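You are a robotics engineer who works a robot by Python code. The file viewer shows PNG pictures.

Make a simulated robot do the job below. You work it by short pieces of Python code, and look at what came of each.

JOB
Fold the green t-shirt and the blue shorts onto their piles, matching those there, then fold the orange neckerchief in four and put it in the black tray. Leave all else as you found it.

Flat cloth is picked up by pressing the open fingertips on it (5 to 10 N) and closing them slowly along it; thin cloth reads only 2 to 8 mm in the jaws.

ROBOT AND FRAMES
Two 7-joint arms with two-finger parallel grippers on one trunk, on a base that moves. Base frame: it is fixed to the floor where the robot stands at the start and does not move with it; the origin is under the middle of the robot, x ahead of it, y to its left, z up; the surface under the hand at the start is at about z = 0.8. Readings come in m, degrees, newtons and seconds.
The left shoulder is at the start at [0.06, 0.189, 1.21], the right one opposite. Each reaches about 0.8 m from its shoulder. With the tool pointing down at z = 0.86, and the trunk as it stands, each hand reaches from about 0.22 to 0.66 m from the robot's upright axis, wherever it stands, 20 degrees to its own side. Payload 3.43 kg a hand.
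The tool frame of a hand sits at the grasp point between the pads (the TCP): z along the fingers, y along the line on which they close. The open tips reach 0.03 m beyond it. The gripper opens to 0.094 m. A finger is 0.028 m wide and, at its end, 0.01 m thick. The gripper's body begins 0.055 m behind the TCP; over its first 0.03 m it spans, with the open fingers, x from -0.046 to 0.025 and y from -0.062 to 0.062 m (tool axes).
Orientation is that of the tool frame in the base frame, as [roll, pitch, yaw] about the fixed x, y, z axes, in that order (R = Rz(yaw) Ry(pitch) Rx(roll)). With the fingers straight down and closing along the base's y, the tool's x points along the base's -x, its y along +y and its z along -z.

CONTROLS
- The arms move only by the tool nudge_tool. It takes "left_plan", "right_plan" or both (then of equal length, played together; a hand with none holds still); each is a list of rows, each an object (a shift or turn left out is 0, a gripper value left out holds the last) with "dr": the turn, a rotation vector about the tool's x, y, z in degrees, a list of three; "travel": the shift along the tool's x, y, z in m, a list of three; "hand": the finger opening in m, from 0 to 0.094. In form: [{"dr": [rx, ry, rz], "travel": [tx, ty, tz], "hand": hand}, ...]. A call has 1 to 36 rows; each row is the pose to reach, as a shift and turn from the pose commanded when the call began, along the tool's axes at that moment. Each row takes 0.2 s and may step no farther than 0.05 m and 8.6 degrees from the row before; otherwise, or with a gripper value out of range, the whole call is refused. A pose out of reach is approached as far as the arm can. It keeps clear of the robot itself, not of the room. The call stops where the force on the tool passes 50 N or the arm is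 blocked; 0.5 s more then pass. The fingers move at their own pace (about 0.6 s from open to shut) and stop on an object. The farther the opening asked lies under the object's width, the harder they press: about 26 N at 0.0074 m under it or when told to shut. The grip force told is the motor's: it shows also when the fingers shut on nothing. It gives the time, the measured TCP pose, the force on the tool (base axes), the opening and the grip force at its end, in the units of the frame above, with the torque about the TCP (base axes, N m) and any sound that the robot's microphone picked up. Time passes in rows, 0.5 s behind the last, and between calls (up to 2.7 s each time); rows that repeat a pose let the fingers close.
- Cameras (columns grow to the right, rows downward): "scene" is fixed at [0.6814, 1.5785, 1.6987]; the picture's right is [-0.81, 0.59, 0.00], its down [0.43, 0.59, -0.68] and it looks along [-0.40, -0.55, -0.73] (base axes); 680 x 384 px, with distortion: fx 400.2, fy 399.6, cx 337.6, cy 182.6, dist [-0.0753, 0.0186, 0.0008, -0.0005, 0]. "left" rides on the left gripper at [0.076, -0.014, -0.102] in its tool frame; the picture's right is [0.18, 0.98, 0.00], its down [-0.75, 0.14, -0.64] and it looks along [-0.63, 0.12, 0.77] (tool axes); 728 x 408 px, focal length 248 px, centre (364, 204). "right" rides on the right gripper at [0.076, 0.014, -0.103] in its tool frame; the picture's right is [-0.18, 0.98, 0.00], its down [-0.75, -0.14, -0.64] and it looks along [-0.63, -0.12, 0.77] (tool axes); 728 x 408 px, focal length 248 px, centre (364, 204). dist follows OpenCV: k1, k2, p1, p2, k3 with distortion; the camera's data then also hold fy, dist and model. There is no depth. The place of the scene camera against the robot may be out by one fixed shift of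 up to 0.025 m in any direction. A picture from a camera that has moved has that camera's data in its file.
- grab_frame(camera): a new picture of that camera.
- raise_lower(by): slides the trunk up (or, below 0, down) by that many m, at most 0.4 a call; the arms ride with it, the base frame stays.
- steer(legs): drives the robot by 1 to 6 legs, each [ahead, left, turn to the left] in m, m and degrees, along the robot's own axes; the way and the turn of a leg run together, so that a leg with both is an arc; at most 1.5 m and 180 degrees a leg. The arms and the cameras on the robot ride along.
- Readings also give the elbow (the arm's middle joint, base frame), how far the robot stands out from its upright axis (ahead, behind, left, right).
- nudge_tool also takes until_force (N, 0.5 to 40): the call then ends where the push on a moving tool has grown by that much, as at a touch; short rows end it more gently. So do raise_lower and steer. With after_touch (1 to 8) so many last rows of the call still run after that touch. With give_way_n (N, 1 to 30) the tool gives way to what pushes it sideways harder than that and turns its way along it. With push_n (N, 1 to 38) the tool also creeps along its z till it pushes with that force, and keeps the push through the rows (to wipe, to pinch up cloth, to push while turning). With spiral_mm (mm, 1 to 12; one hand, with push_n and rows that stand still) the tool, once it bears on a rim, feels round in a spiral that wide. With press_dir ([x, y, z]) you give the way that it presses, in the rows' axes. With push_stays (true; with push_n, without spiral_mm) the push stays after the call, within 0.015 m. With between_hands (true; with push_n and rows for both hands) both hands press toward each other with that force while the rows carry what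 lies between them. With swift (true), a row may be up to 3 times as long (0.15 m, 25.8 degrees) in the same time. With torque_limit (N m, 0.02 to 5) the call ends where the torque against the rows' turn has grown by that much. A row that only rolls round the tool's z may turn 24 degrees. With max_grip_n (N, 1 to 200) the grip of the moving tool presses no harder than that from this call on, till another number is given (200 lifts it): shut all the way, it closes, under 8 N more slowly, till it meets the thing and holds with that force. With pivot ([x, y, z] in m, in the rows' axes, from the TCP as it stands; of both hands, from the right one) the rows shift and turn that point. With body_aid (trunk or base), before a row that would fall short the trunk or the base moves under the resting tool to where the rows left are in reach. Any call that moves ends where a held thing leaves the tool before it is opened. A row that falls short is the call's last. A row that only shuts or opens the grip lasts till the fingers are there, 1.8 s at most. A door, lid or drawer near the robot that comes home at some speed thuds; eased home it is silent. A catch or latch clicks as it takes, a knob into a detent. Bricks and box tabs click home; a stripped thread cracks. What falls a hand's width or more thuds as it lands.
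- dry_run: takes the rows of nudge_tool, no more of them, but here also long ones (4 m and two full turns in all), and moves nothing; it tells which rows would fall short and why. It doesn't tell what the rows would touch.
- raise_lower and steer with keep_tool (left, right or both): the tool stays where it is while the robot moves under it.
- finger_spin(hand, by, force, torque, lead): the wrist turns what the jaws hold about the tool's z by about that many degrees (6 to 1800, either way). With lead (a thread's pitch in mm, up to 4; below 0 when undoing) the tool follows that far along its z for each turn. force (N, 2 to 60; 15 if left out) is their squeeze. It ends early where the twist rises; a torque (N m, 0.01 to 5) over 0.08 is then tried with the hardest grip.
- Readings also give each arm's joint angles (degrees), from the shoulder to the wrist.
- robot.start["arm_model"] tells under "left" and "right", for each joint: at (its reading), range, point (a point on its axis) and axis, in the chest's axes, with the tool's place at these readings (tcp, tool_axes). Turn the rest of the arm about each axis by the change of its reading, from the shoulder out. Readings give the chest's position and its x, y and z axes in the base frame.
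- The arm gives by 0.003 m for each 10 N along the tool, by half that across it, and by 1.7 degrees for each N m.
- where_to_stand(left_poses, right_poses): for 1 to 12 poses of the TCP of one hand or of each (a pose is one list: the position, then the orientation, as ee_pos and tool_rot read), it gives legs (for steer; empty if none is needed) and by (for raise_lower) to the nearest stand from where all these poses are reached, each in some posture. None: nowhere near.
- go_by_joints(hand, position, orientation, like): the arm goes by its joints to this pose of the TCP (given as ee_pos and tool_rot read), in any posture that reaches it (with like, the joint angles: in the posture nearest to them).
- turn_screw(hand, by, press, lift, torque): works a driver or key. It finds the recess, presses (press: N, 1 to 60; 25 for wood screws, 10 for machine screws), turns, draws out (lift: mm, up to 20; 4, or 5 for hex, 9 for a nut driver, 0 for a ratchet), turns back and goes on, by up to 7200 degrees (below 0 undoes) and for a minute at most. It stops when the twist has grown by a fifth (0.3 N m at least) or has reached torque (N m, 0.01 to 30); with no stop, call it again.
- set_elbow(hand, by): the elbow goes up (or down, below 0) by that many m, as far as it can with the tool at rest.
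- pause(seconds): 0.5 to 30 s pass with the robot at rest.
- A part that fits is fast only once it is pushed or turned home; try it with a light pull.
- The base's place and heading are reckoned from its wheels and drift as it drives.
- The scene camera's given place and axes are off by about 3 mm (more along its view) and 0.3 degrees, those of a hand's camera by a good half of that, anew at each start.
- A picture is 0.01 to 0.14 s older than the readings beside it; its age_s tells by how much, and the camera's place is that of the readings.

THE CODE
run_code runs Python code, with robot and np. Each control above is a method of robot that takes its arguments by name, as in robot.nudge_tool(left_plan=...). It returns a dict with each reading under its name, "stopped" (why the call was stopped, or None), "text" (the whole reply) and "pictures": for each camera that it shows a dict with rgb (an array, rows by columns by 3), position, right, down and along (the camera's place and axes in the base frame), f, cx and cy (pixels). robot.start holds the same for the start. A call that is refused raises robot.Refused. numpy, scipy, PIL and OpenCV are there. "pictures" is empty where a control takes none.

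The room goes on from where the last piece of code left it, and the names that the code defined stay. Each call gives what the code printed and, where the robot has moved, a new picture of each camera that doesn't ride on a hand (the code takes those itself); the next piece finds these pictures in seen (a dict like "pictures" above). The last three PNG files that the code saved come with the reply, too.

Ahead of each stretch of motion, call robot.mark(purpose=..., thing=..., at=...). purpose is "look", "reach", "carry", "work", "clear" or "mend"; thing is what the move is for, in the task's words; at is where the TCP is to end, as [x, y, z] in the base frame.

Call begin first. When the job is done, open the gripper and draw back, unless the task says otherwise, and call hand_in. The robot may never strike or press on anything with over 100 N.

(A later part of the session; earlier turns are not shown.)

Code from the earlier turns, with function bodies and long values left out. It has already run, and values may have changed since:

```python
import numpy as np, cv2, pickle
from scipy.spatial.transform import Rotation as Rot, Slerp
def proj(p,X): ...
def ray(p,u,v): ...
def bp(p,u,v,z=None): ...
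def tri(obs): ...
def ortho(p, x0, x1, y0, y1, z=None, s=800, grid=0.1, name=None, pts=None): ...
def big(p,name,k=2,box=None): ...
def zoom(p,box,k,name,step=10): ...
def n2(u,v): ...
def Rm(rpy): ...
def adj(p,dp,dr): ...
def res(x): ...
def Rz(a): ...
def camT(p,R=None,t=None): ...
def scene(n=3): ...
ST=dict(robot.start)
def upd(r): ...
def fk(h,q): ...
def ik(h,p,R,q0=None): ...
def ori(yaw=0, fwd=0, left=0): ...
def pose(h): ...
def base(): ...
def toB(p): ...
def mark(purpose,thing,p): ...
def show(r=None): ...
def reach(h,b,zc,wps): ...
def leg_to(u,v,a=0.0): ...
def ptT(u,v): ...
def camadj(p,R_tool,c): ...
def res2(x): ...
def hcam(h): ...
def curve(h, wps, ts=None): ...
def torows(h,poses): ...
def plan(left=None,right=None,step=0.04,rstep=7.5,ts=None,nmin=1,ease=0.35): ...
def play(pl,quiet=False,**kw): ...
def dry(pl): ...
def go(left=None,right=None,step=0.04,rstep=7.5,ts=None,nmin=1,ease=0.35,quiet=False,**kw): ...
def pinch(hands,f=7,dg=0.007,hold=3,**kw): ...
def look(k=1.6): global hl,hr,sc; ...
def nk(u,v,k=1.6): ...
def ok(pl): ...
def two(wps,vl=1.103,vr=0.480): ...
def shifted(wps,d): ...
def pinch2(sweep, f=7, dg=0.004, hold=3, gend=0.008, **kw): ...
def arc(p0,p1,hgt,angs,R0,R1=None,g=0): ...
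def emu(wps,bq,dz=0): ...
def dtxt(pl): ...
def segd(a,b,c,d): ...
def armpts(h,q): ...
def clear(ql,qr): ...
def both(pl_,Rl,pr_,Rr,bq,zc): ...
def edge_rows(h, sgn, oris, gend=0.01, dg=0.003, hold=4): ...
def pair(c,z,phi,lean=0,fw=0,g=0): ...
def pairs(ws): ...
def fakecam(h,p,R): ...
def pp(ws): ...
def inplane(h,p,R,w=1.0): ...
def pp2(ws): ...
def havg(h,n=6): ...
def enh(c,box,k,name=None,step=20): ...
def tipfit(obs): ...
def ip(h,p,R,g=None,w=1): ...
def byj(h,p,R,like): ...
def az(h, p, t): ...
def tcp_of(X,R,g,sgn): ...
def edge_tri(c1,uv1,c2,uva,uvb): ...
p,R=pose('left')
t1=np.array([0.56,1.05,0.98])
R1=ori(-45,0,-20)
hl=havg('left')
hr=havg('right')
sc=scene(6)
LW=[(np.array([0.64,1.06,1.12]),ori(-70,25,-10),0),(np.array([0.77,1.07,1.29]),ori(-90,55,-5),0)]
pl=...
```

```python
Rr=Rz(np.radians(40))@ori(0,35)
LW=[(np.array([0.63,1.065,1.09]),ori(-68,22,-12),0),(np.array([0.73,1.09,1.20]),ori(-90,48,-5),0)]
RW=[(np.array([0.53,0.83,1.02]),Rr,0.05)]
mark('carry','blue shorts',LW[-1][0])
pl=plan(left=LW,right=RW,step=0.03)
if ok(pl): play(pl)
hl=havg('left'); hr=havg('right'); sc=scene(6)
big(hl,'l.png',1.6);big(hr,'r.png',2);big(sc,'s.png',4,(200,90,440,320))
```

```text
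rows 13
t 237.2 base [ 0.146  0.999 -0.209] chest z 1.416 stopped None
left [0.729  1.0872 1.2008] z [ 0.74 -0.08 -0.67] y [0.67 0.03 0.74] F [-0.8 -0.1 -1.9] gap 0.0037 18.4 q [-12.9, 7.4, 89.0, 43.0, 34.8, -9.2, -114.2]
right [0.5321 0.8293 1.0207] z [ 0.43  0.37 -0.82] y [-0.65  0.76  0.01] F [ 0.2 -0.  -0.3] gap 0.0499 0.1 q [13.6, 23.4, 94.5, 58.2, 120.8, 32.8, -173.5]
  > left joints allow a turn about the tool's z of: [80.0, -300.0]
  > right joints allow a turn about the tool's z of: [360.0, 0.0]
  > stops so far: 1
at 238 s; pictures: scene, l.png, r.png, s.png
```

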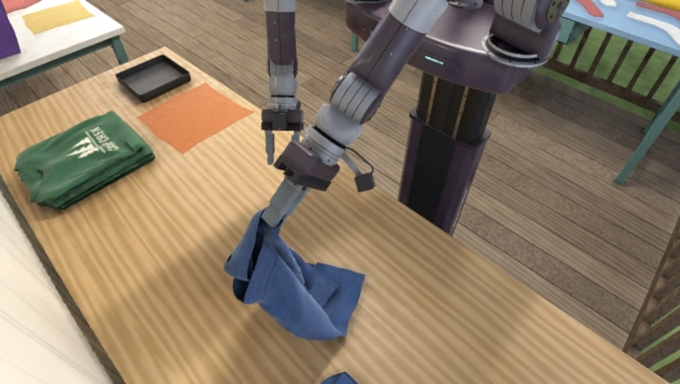

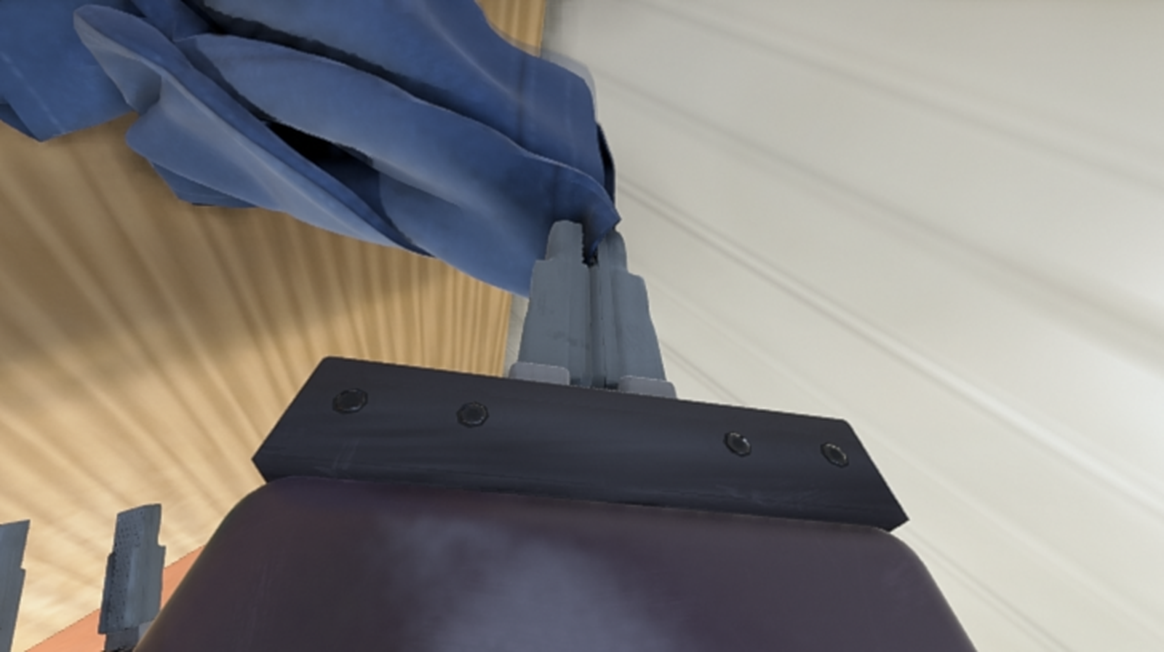

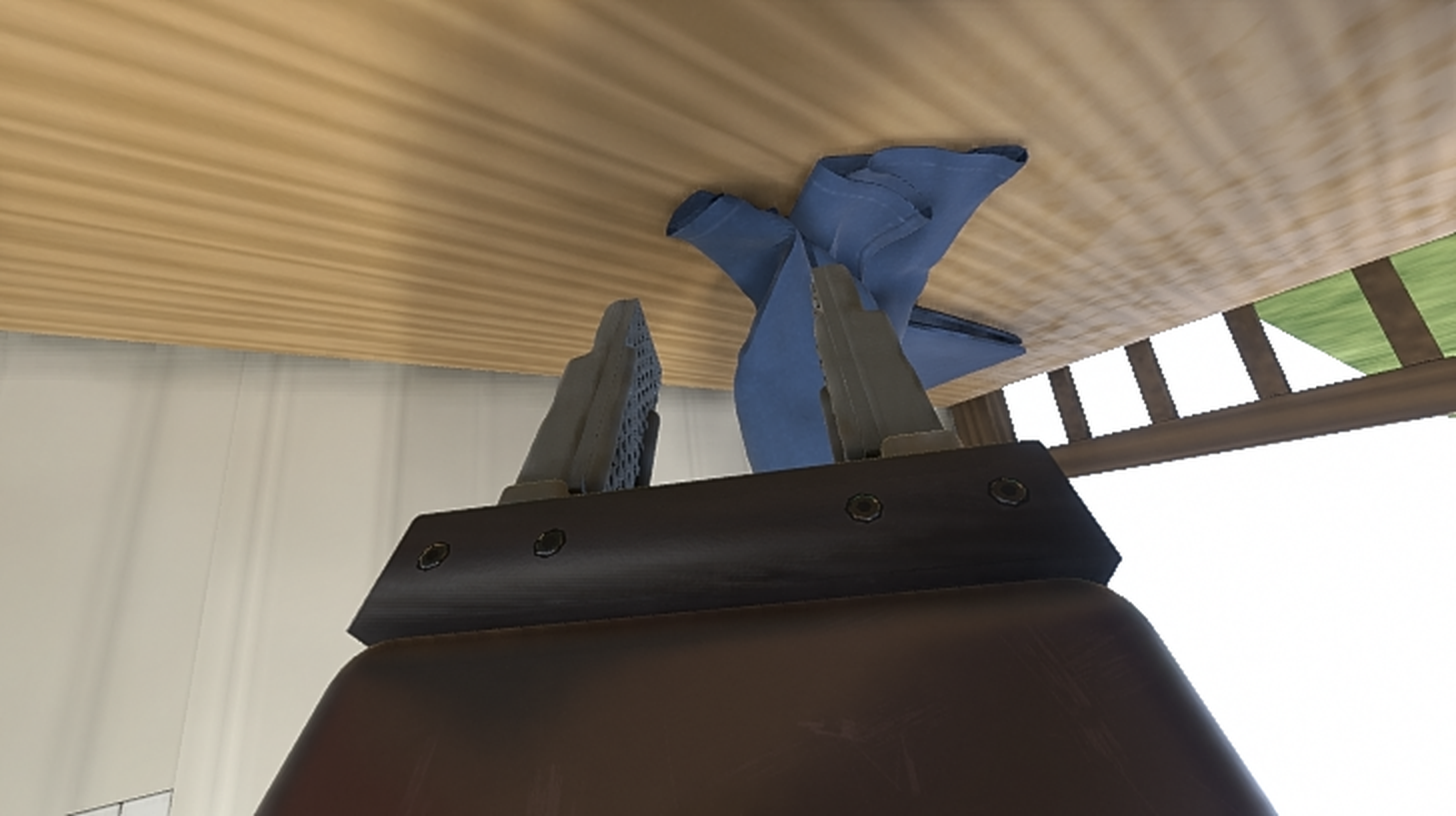

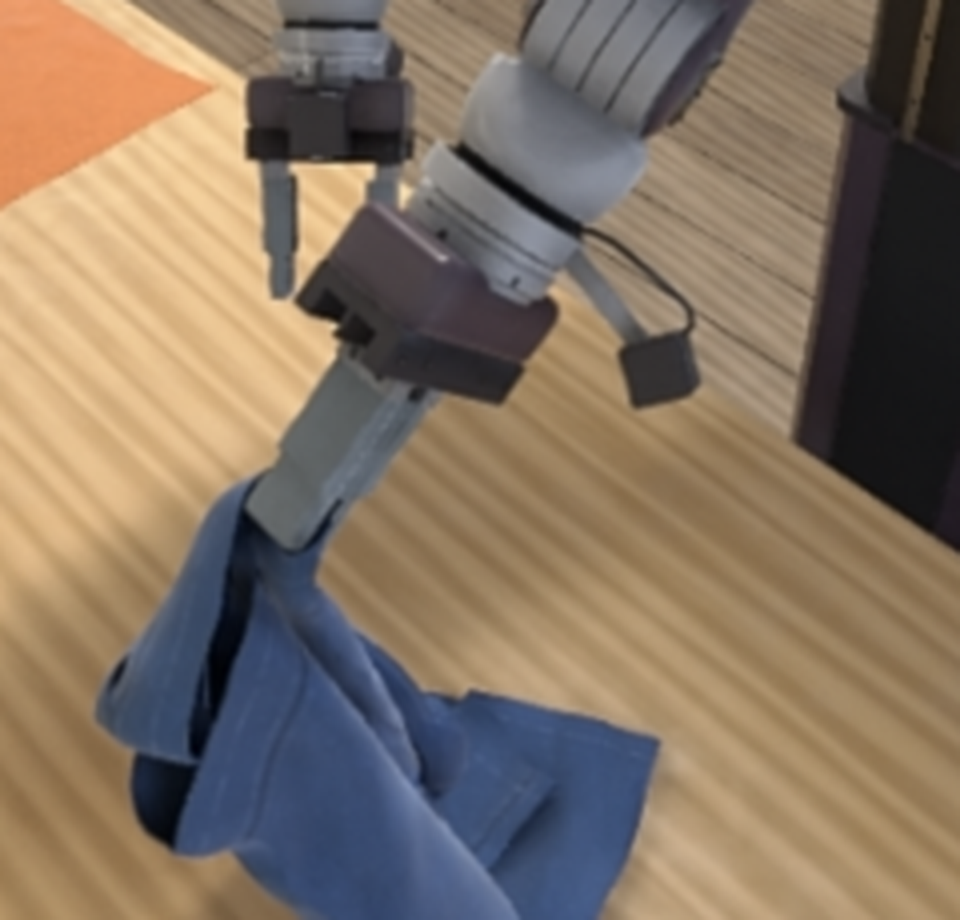

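```python
enh(sc,(215,200,375,350),7,'c.png',10)
enh(hl,(0,0,410,200),3.4,'a.png')
big(sc,'s.png',7,(215,200,375,350))
```

```text
at 238 s; pictures: c.png, a.png, s.png
```

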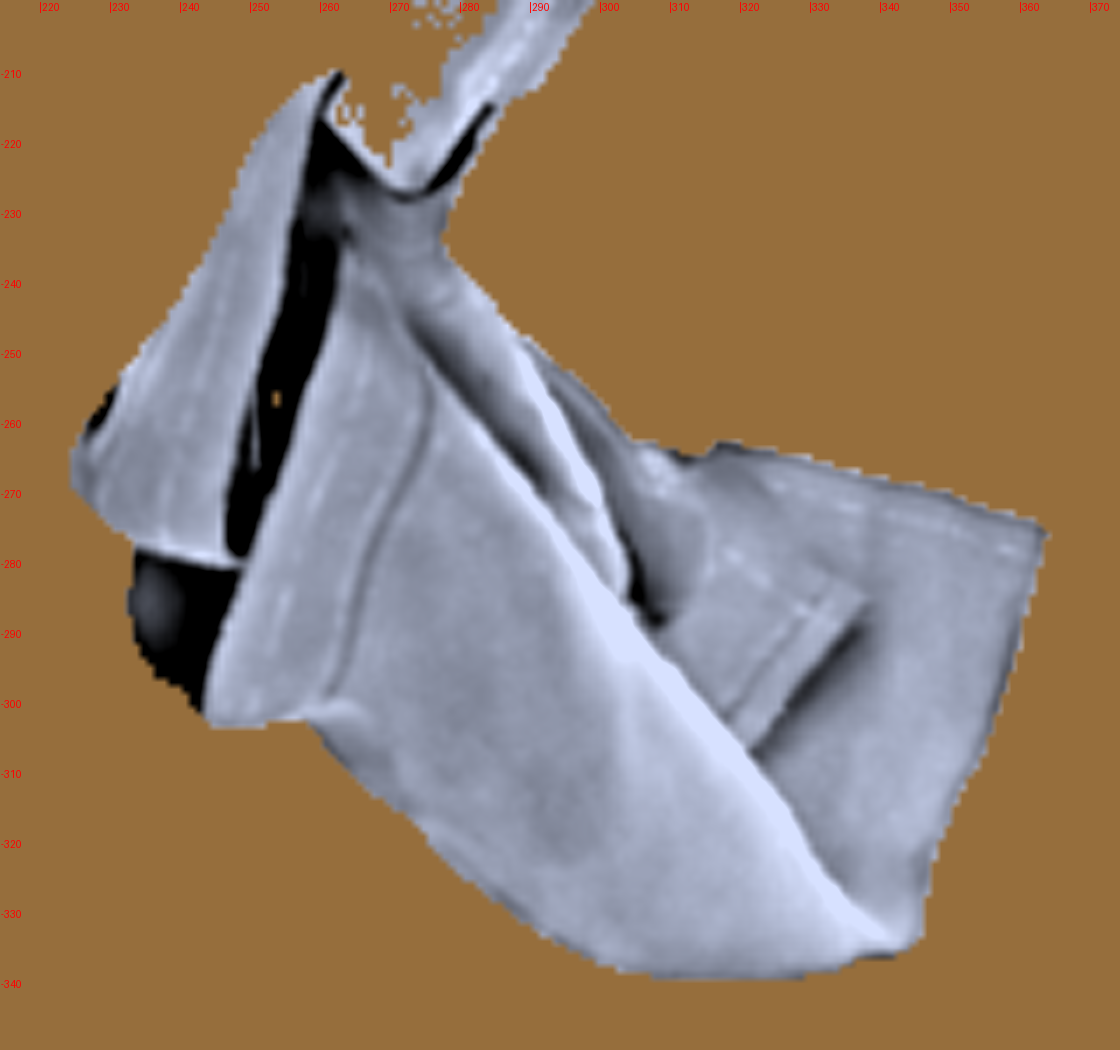

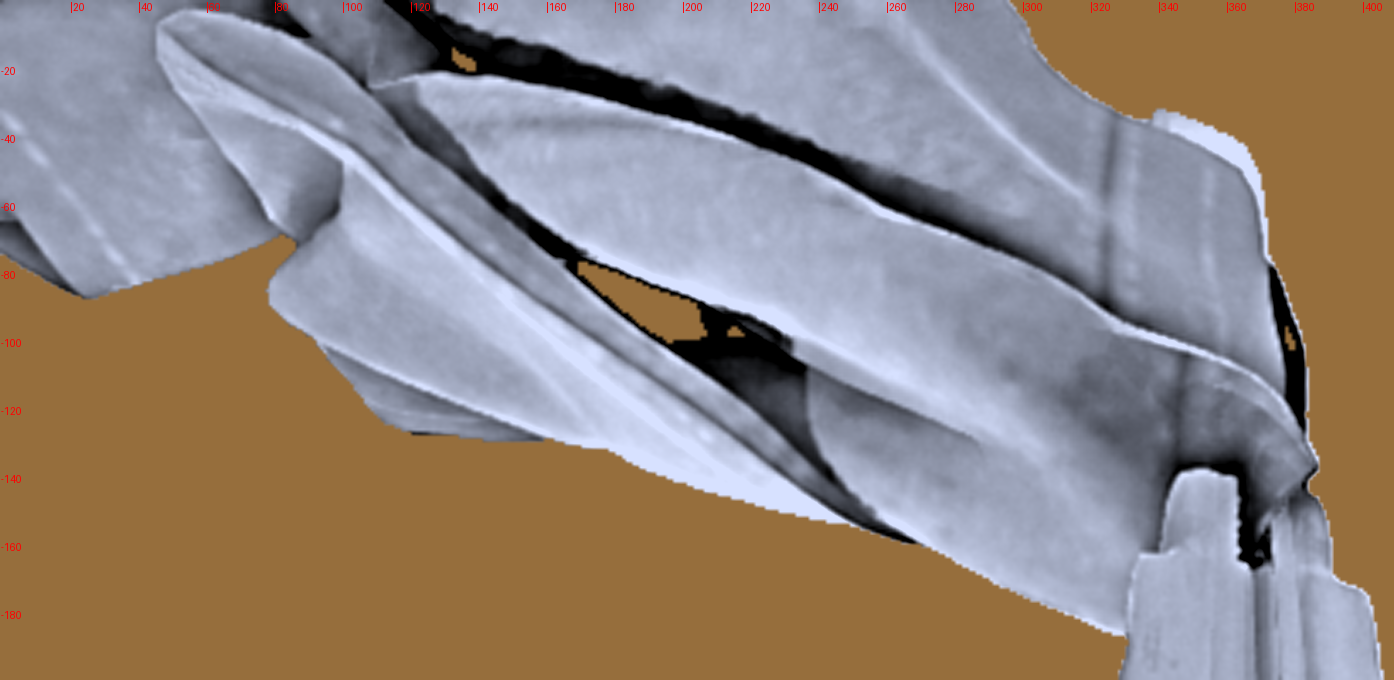

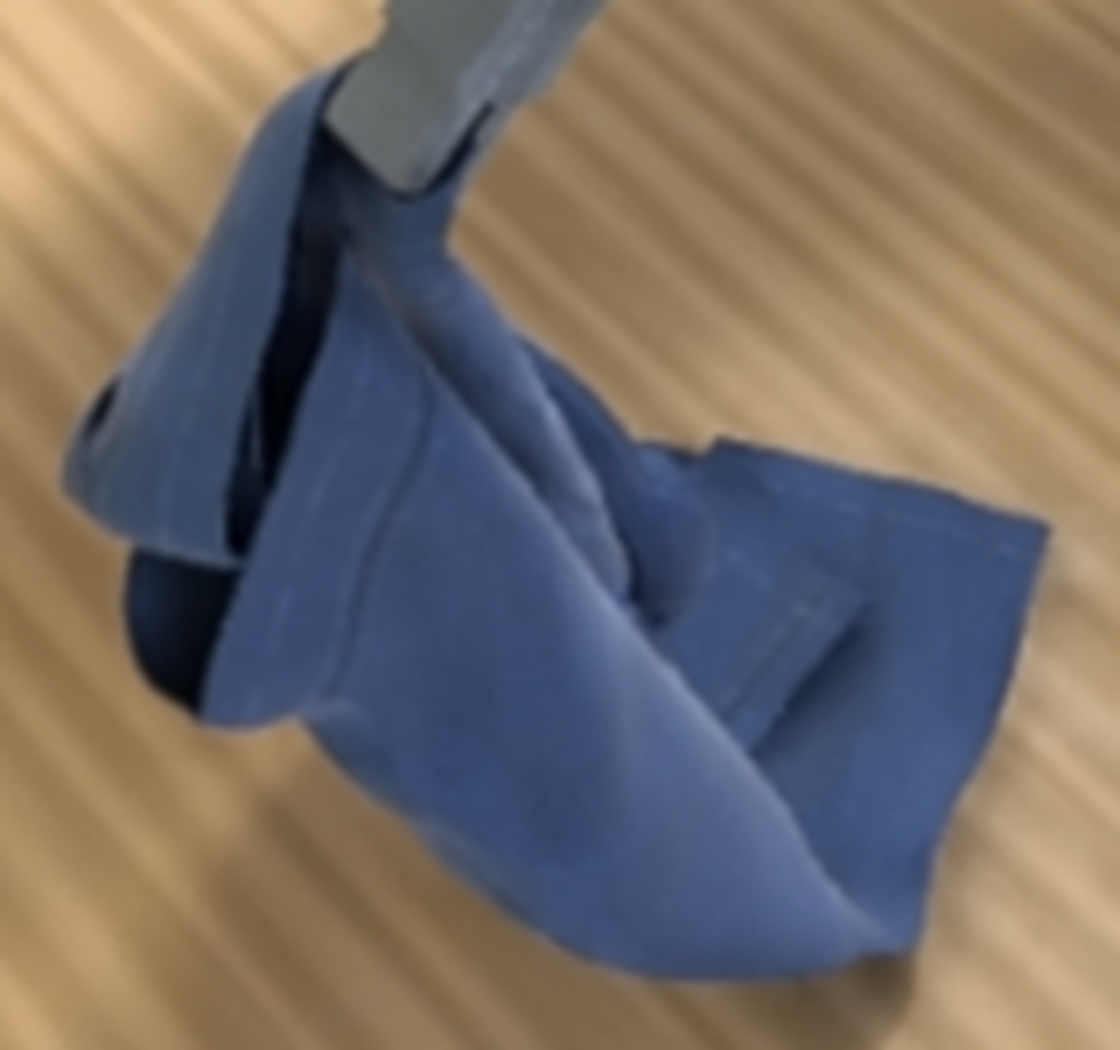

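```python
print('W2',tri([(sc,243.5,302.5),(hl,366,43)]))
print('dark end',tri([(sc,261,300),(hl,326.5,34)]))
print('hem tip',tri([(sc,363,275),(hr,513,76)]))
print('inner hem',tri([(sc,338,286),(hr,465,107)]))
for uv in((250,281),(256,262),(262,236)): print(uv,edge_tri(sc,uv,hl,(369,55),(377,105)))
p,R=pose('left'); print(p+R@[0,0,0.03],proj(sc,p+R@[0,0,0.03]))
print(sc['position'])
```

```text
W2 (array([0.8492671 , 1.11505855, 1.08566242]), [array([1.6, 1.5]), array([0.8, 4.6])])
dark end (array([0.82150414, 1.11743598, 1.06176097]), [array([0.4, 0.4]), array([0.3, 1.3])])
hem tip (array([0.5511405 , 1.12067132, 0.80737028]), [array([-1.3,  0.5]), array([ 2.8, -0.6])])
inner hem (array([0.62008804, 1.09981843, 0.81768357]), [array([-1.6,  0.4]), array([ 2.6, -0.6])])
(250, 281) [0.82493819 1.10510127 1.11706459]
(256, 262) [0.80312043 1.09917288 1.14217946]
(262, 236) [0.77623757 1.08839533 1.17523839]
[0.75129417 1.08490903 1.18081883] [272.35123139 223.43420552]
[0.9575188  1.42399949 1.69004514]
at 238 s; pictures: none, as the robot has not moved
```

```python
Rr=Rz(np.radians(25))@ori(90,65)
pr=np.array([0.72,0.83,1.10]); print(np.round(Rr,2))
b=base(); Rb=Rz(np.radians(b[2]))
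for like in ([15,45,50,85,-20,-50,80],[15,45,30,85,-20,-50,80],[15,20,70,85,-20,-50,80]):
    q,e,ea=ik('right',Rb.T@(pr-[b[0],b[1],1.416]),Rb.T@Rr,like); print(np.round(q),e)
q0=np.array(ST['right_joint angles'])
q,e,ea=ik('right',Rb.T@(pr-[b[0],b[1],1.416]),Rb.T@Rr,[15,45,50,85,-20,-50,80])
for s in np.linspace(0,1,9):
    a,_,_=fk('right',q0+(q-q0)*s); print(np.round(Rb@a+[b[0],b[1],1.416],3), round(clear(np.array(ST['left_joint angles']),q0+(q-q0)*s),3))
```

```text
[[ 0.42 -0.38  0.82]
 [-0.91 -0.18  0.38]
 [-0.   -0.91 -0.42]]
[  9.  44.  70.  49. 139.  52. 102.] 0.003430744028490598
[  9.  50.  54.  65. -38. -56. -83.] 0.0020817708831480193
[  9.  41.  79.  39. -43. -49. -75.] 0.002071935897740318
[0.527 0.828 1.022] 0.369
[0.553 0.828 1.029] 0.365
[0.579 0.829 1.037] 0.353
[0.605 0.829 1.046] 0.342
[0.629 0.829 1.055] 0.333
[0.653 0.83  1.065] 0.324
[0.677 0.83  1.076] 0.317
[0.699 0.83  1.088] 0.311
[0.72 0.83 1.1 ] 0.306
at 238 s; pictures: none, as the robot has not moved
```

```python
like=[9,50,54,65,-38,-56,-83]
q,e,ea=ik('right',Rb.T@(pr-[b[0],b[1],1.416]),Rb.T@Rr,like)
P=np.array([Rb@fk('right',q0+(q-q0)*s)[0]+[b[0],b[1],1.416] for s in np.linspace(0,1,9)]); print(np.round(P,3))
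if P[:,2].min()>0.92 and P[:,1].max()<0.95:
    mark('reach','blue shorts, other waist corner',pr)
    byj('right',pr,Rr,like)
    hl=havg('left'); hr=havg('right'); sc=scene(6)
    big(hr,'r.png',2); enh(hr,(100,0,620,260),2.8,'a.png')
```

```text
[[0.527 0.828 1.022]
 [0.499 0.816 1.002]
 [0.49  0.782 0.99 ]
 [0.507 0.742 0.987]
 [0.548 0.71  0.995]
 [0.605 0.701 1.013]
 [0.663 0.721 1.039]
 [0.705 0.767 1.069]
 [0.72  0.83  1.1  ]]
ik [  9.  50.  54.  65. -38. -56. -83.] 0.0
t 241.8 base [ 0.146  0.999 -0.209] chest z 1.4157 stopped None
left [0.7296 1.0877 1.2003] z [ 0.74 -0.08 -0.67] y [0.67 0.03 0.74] F [-0.7 -0.1 -1.6] gap 0.0037 18.4 q [-12.8, 7.3, 89.2, 42.9, 34.7, -9.1, -114.2]
right [0.72   0.8305 1.1004] z [ 0.82  0.38 -0.42] y [-0.39 -0.18 -0.91] F [ 0.5  0.  -0.5] gap 0.0499 0.1 q [9.5, 48.3, 56.1, 65.5, -37.6, -56.7, -83.2]
  > stops so far: 1
at 242 s; pictures: scene, r.png, a.png
```

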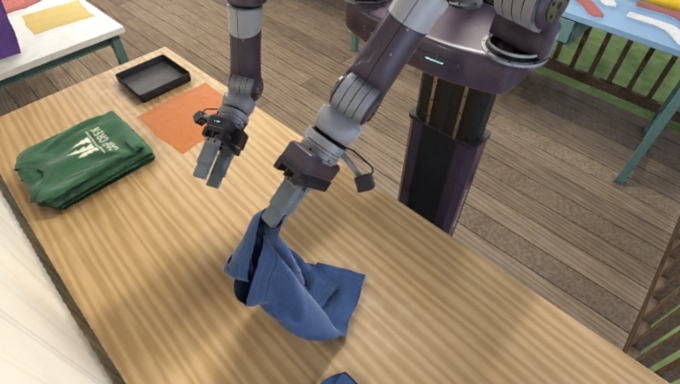

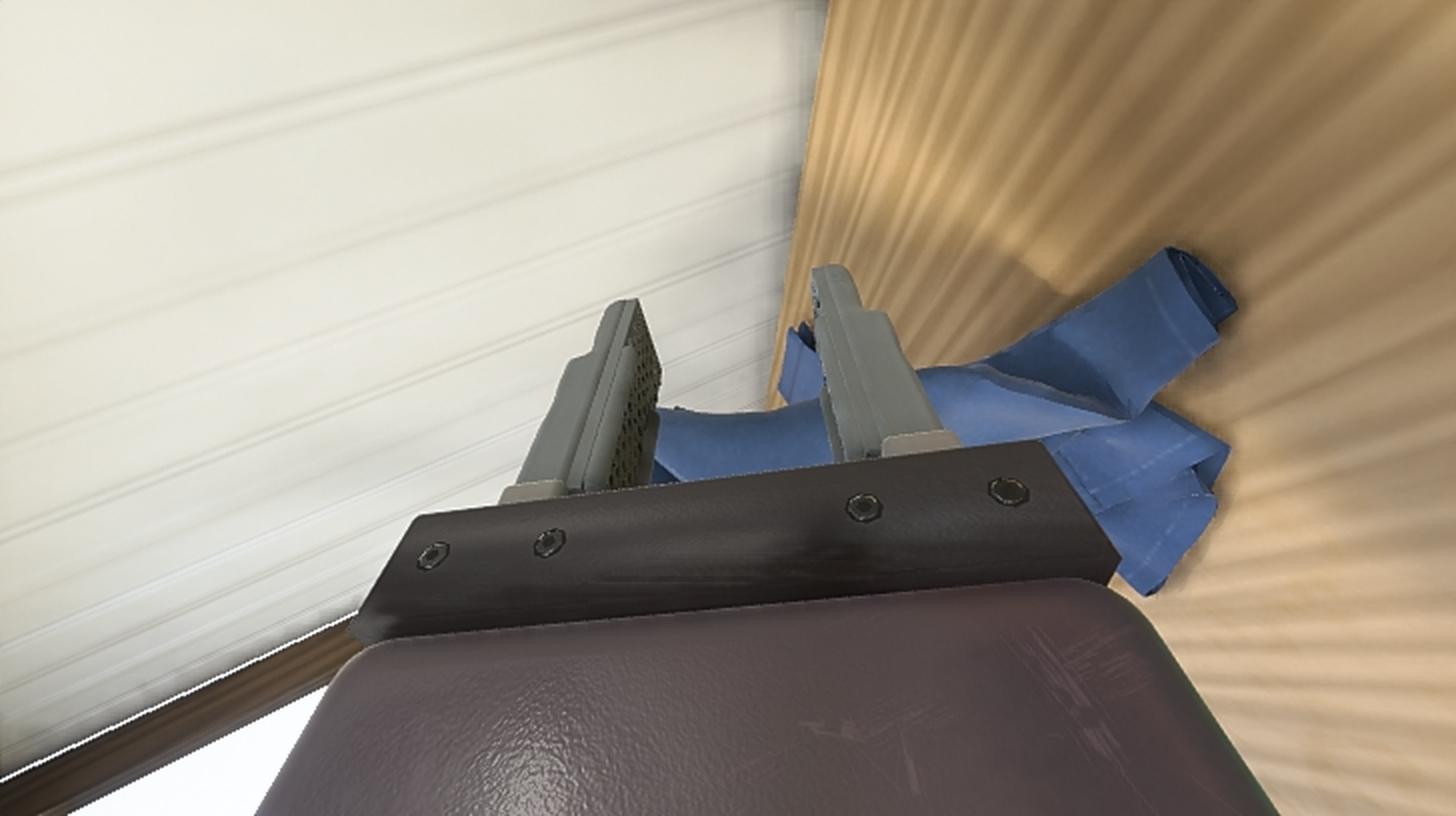

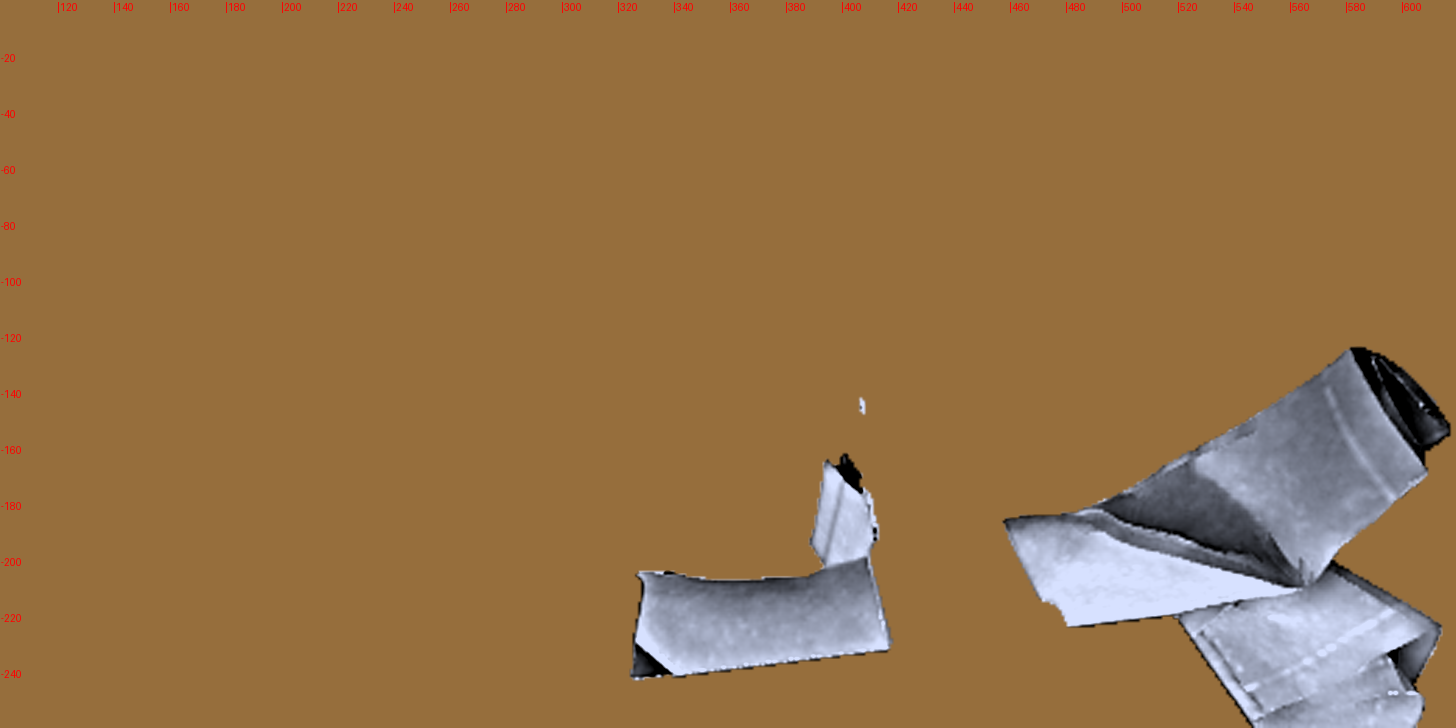

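```python
Rr=Rz(np.radians(52))@ori(90,70)
LW=[(np.array([0.74,1.07,1.47]),ori(-90,62,-8),0)]
RW=[(np.array([0.70,0.84,1.30]),Rr,0.05)]
pl=plan(left=LW,right=RW,step=0.035); print(dtxt(pl))
for h,W in(('left',LW),('right',RW)):
    q,e,ea=ik(h,Rb.T@(W[-1][0]-[b[0],b[1],1.416]),Rb.T@W[-1][1],ST[h+'_joint angles']); print(h,np.round(q),e)
```

```text
11 rows: every row is in reach
left [ -14.   -3.   41.   83.   57.   -8. -136.] 0.005680775497026088
right [ 17.  26.  43.  81. -83. -63. -58.] 0.0013143950408599225
at 242 s; pictures: scene
```

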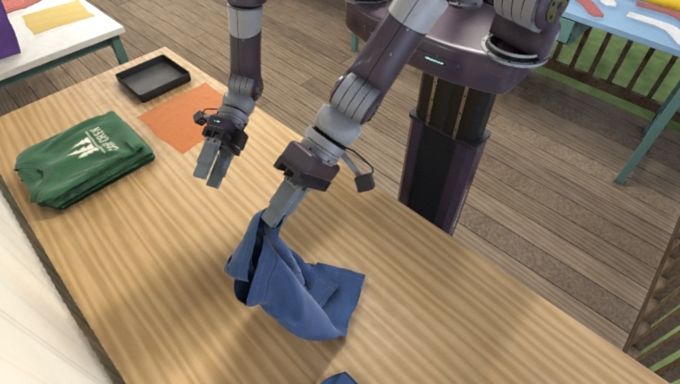

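```python
LW=[(np.array([0.75,1.07,1.47]),ori(-90,76,0),0)]
mark('carry','blue shorts',LW[-1][0])
pl=plan(left=LW,right=RW,step=0.035)
if ok(pl): play(pl)
hl=havg('left'); hr=havg('right'); sc=scene(6)
big(hr,'r.png',2); big(hl,'l.png',2); big(sc,'s.png',2)
```

```text
rows 11
t 245.1 base [ 0.146  0.999 -0.209] chest z 1.4157 stopped None
left [0.7473 1.0707 1.4701] z [ 0.97 -0.   -0.24] y [0.24 0.   0.97] F [-0.3 -0.1 -2.4] gap 0.0037 18.7 q [-18.8, -14.2, 68.2, 68.4, 46.7, -25.1, -129.1]
right [0.6996 0.8392 1.3002] z [ 0.58  0.74 -0.34] y [-0.21 -0.27 -0.94] F [ 0.2  0.5 -0.5] gap 0.0499 0.1 q [18.1, 24.0, 43.9, 82.1, -83.2, -62.8, -58.0]
  > left joints allow a turn about the tool's z of: [50.0, -310.0]
  > right joints allow a turn about the tool's z of: [230.0, -130.0]
  > stops so far: 1
at 252 s; pictures: scene, r.png, l.png, s.png
```

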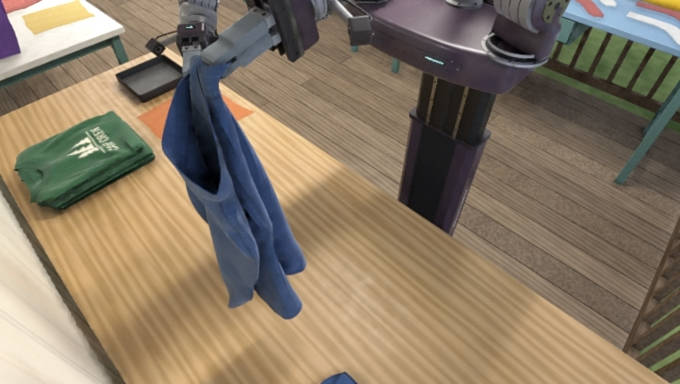

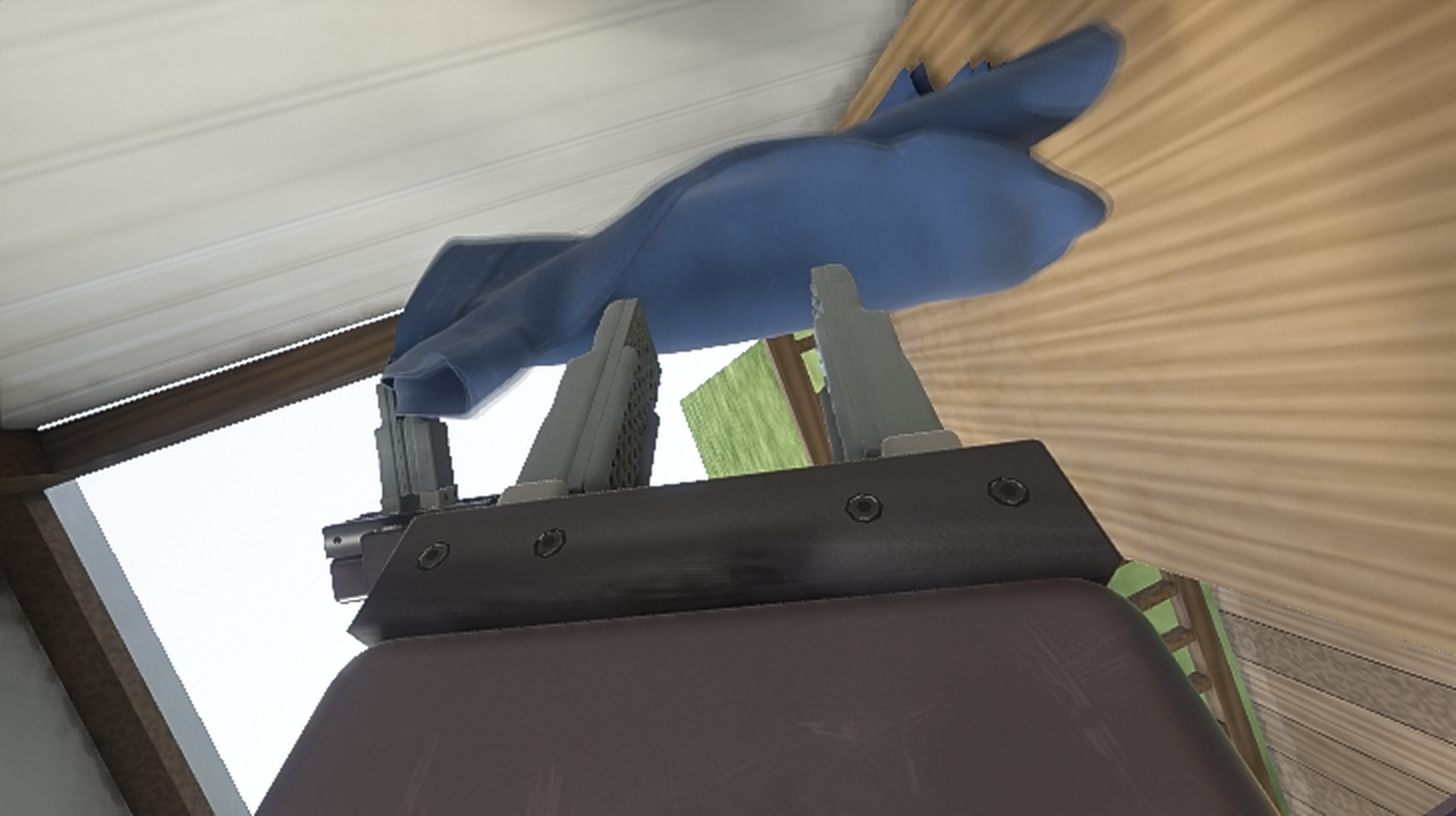

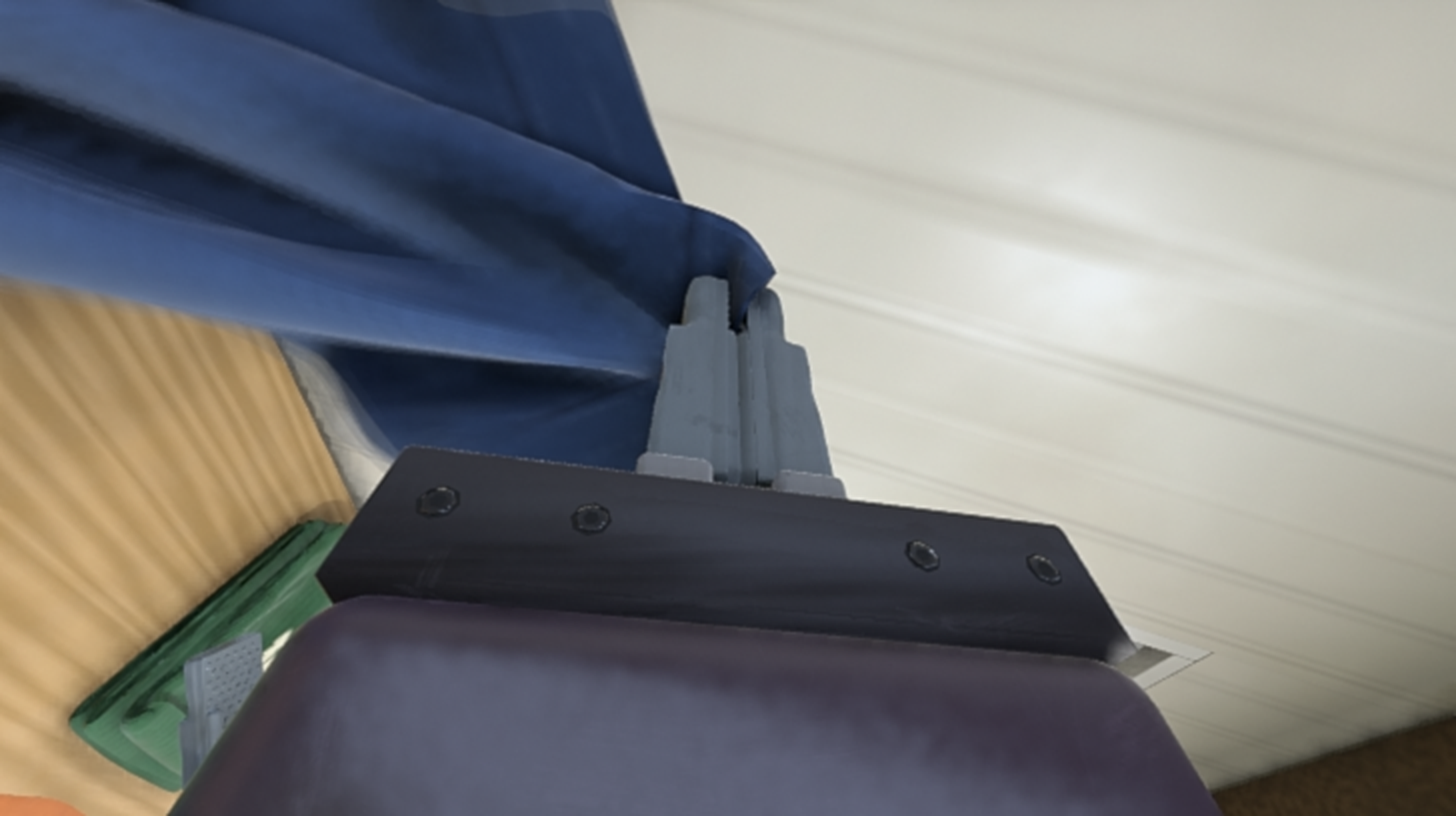

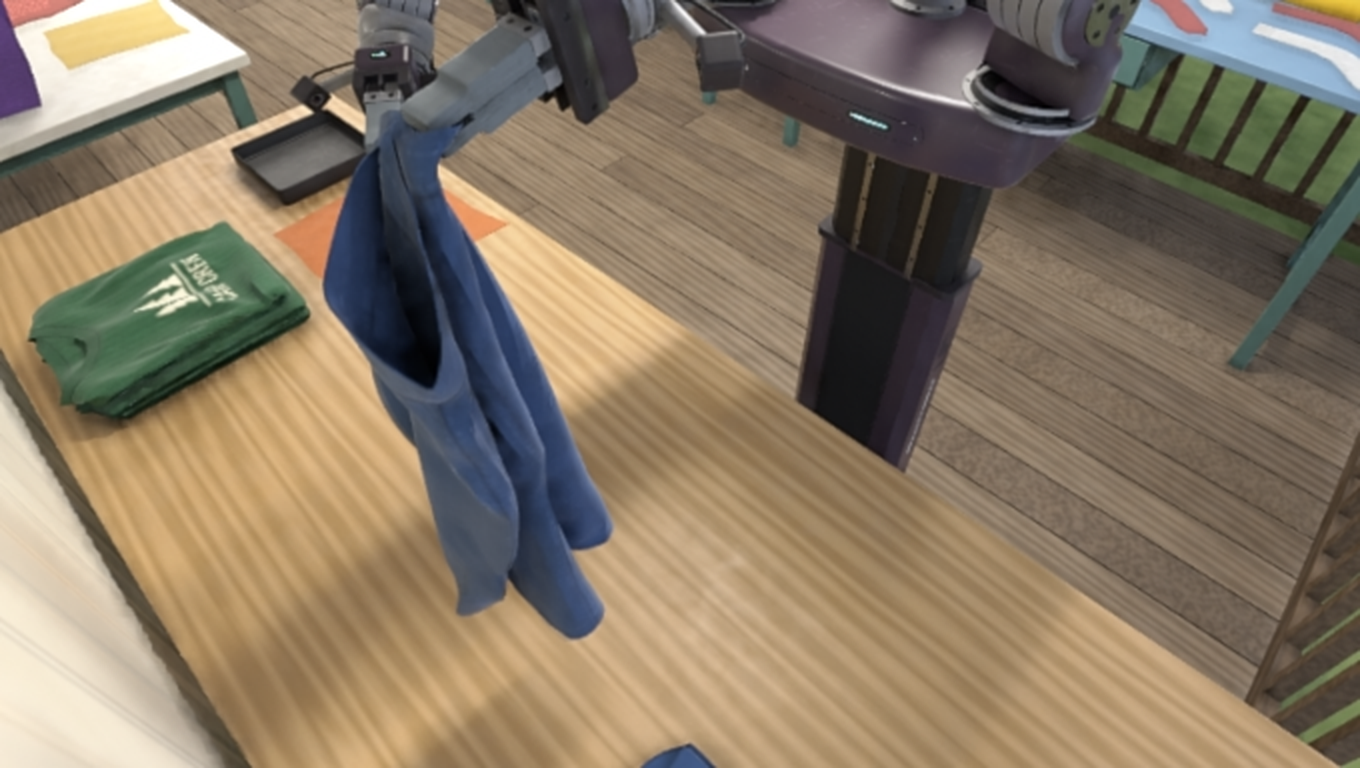

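```python
hl=havg('left',3); hr=havg('right',3); sc=scene(3)
enh(hr,(170,0,580,230),3.6,'a.png'); enh(sc,(150,45,320,325),4.5,'c.png'); big(sc,'s.png',8,(150,45,270,220))
```

```text
at 252 s; pictures: a.png, c.png, s.png
```

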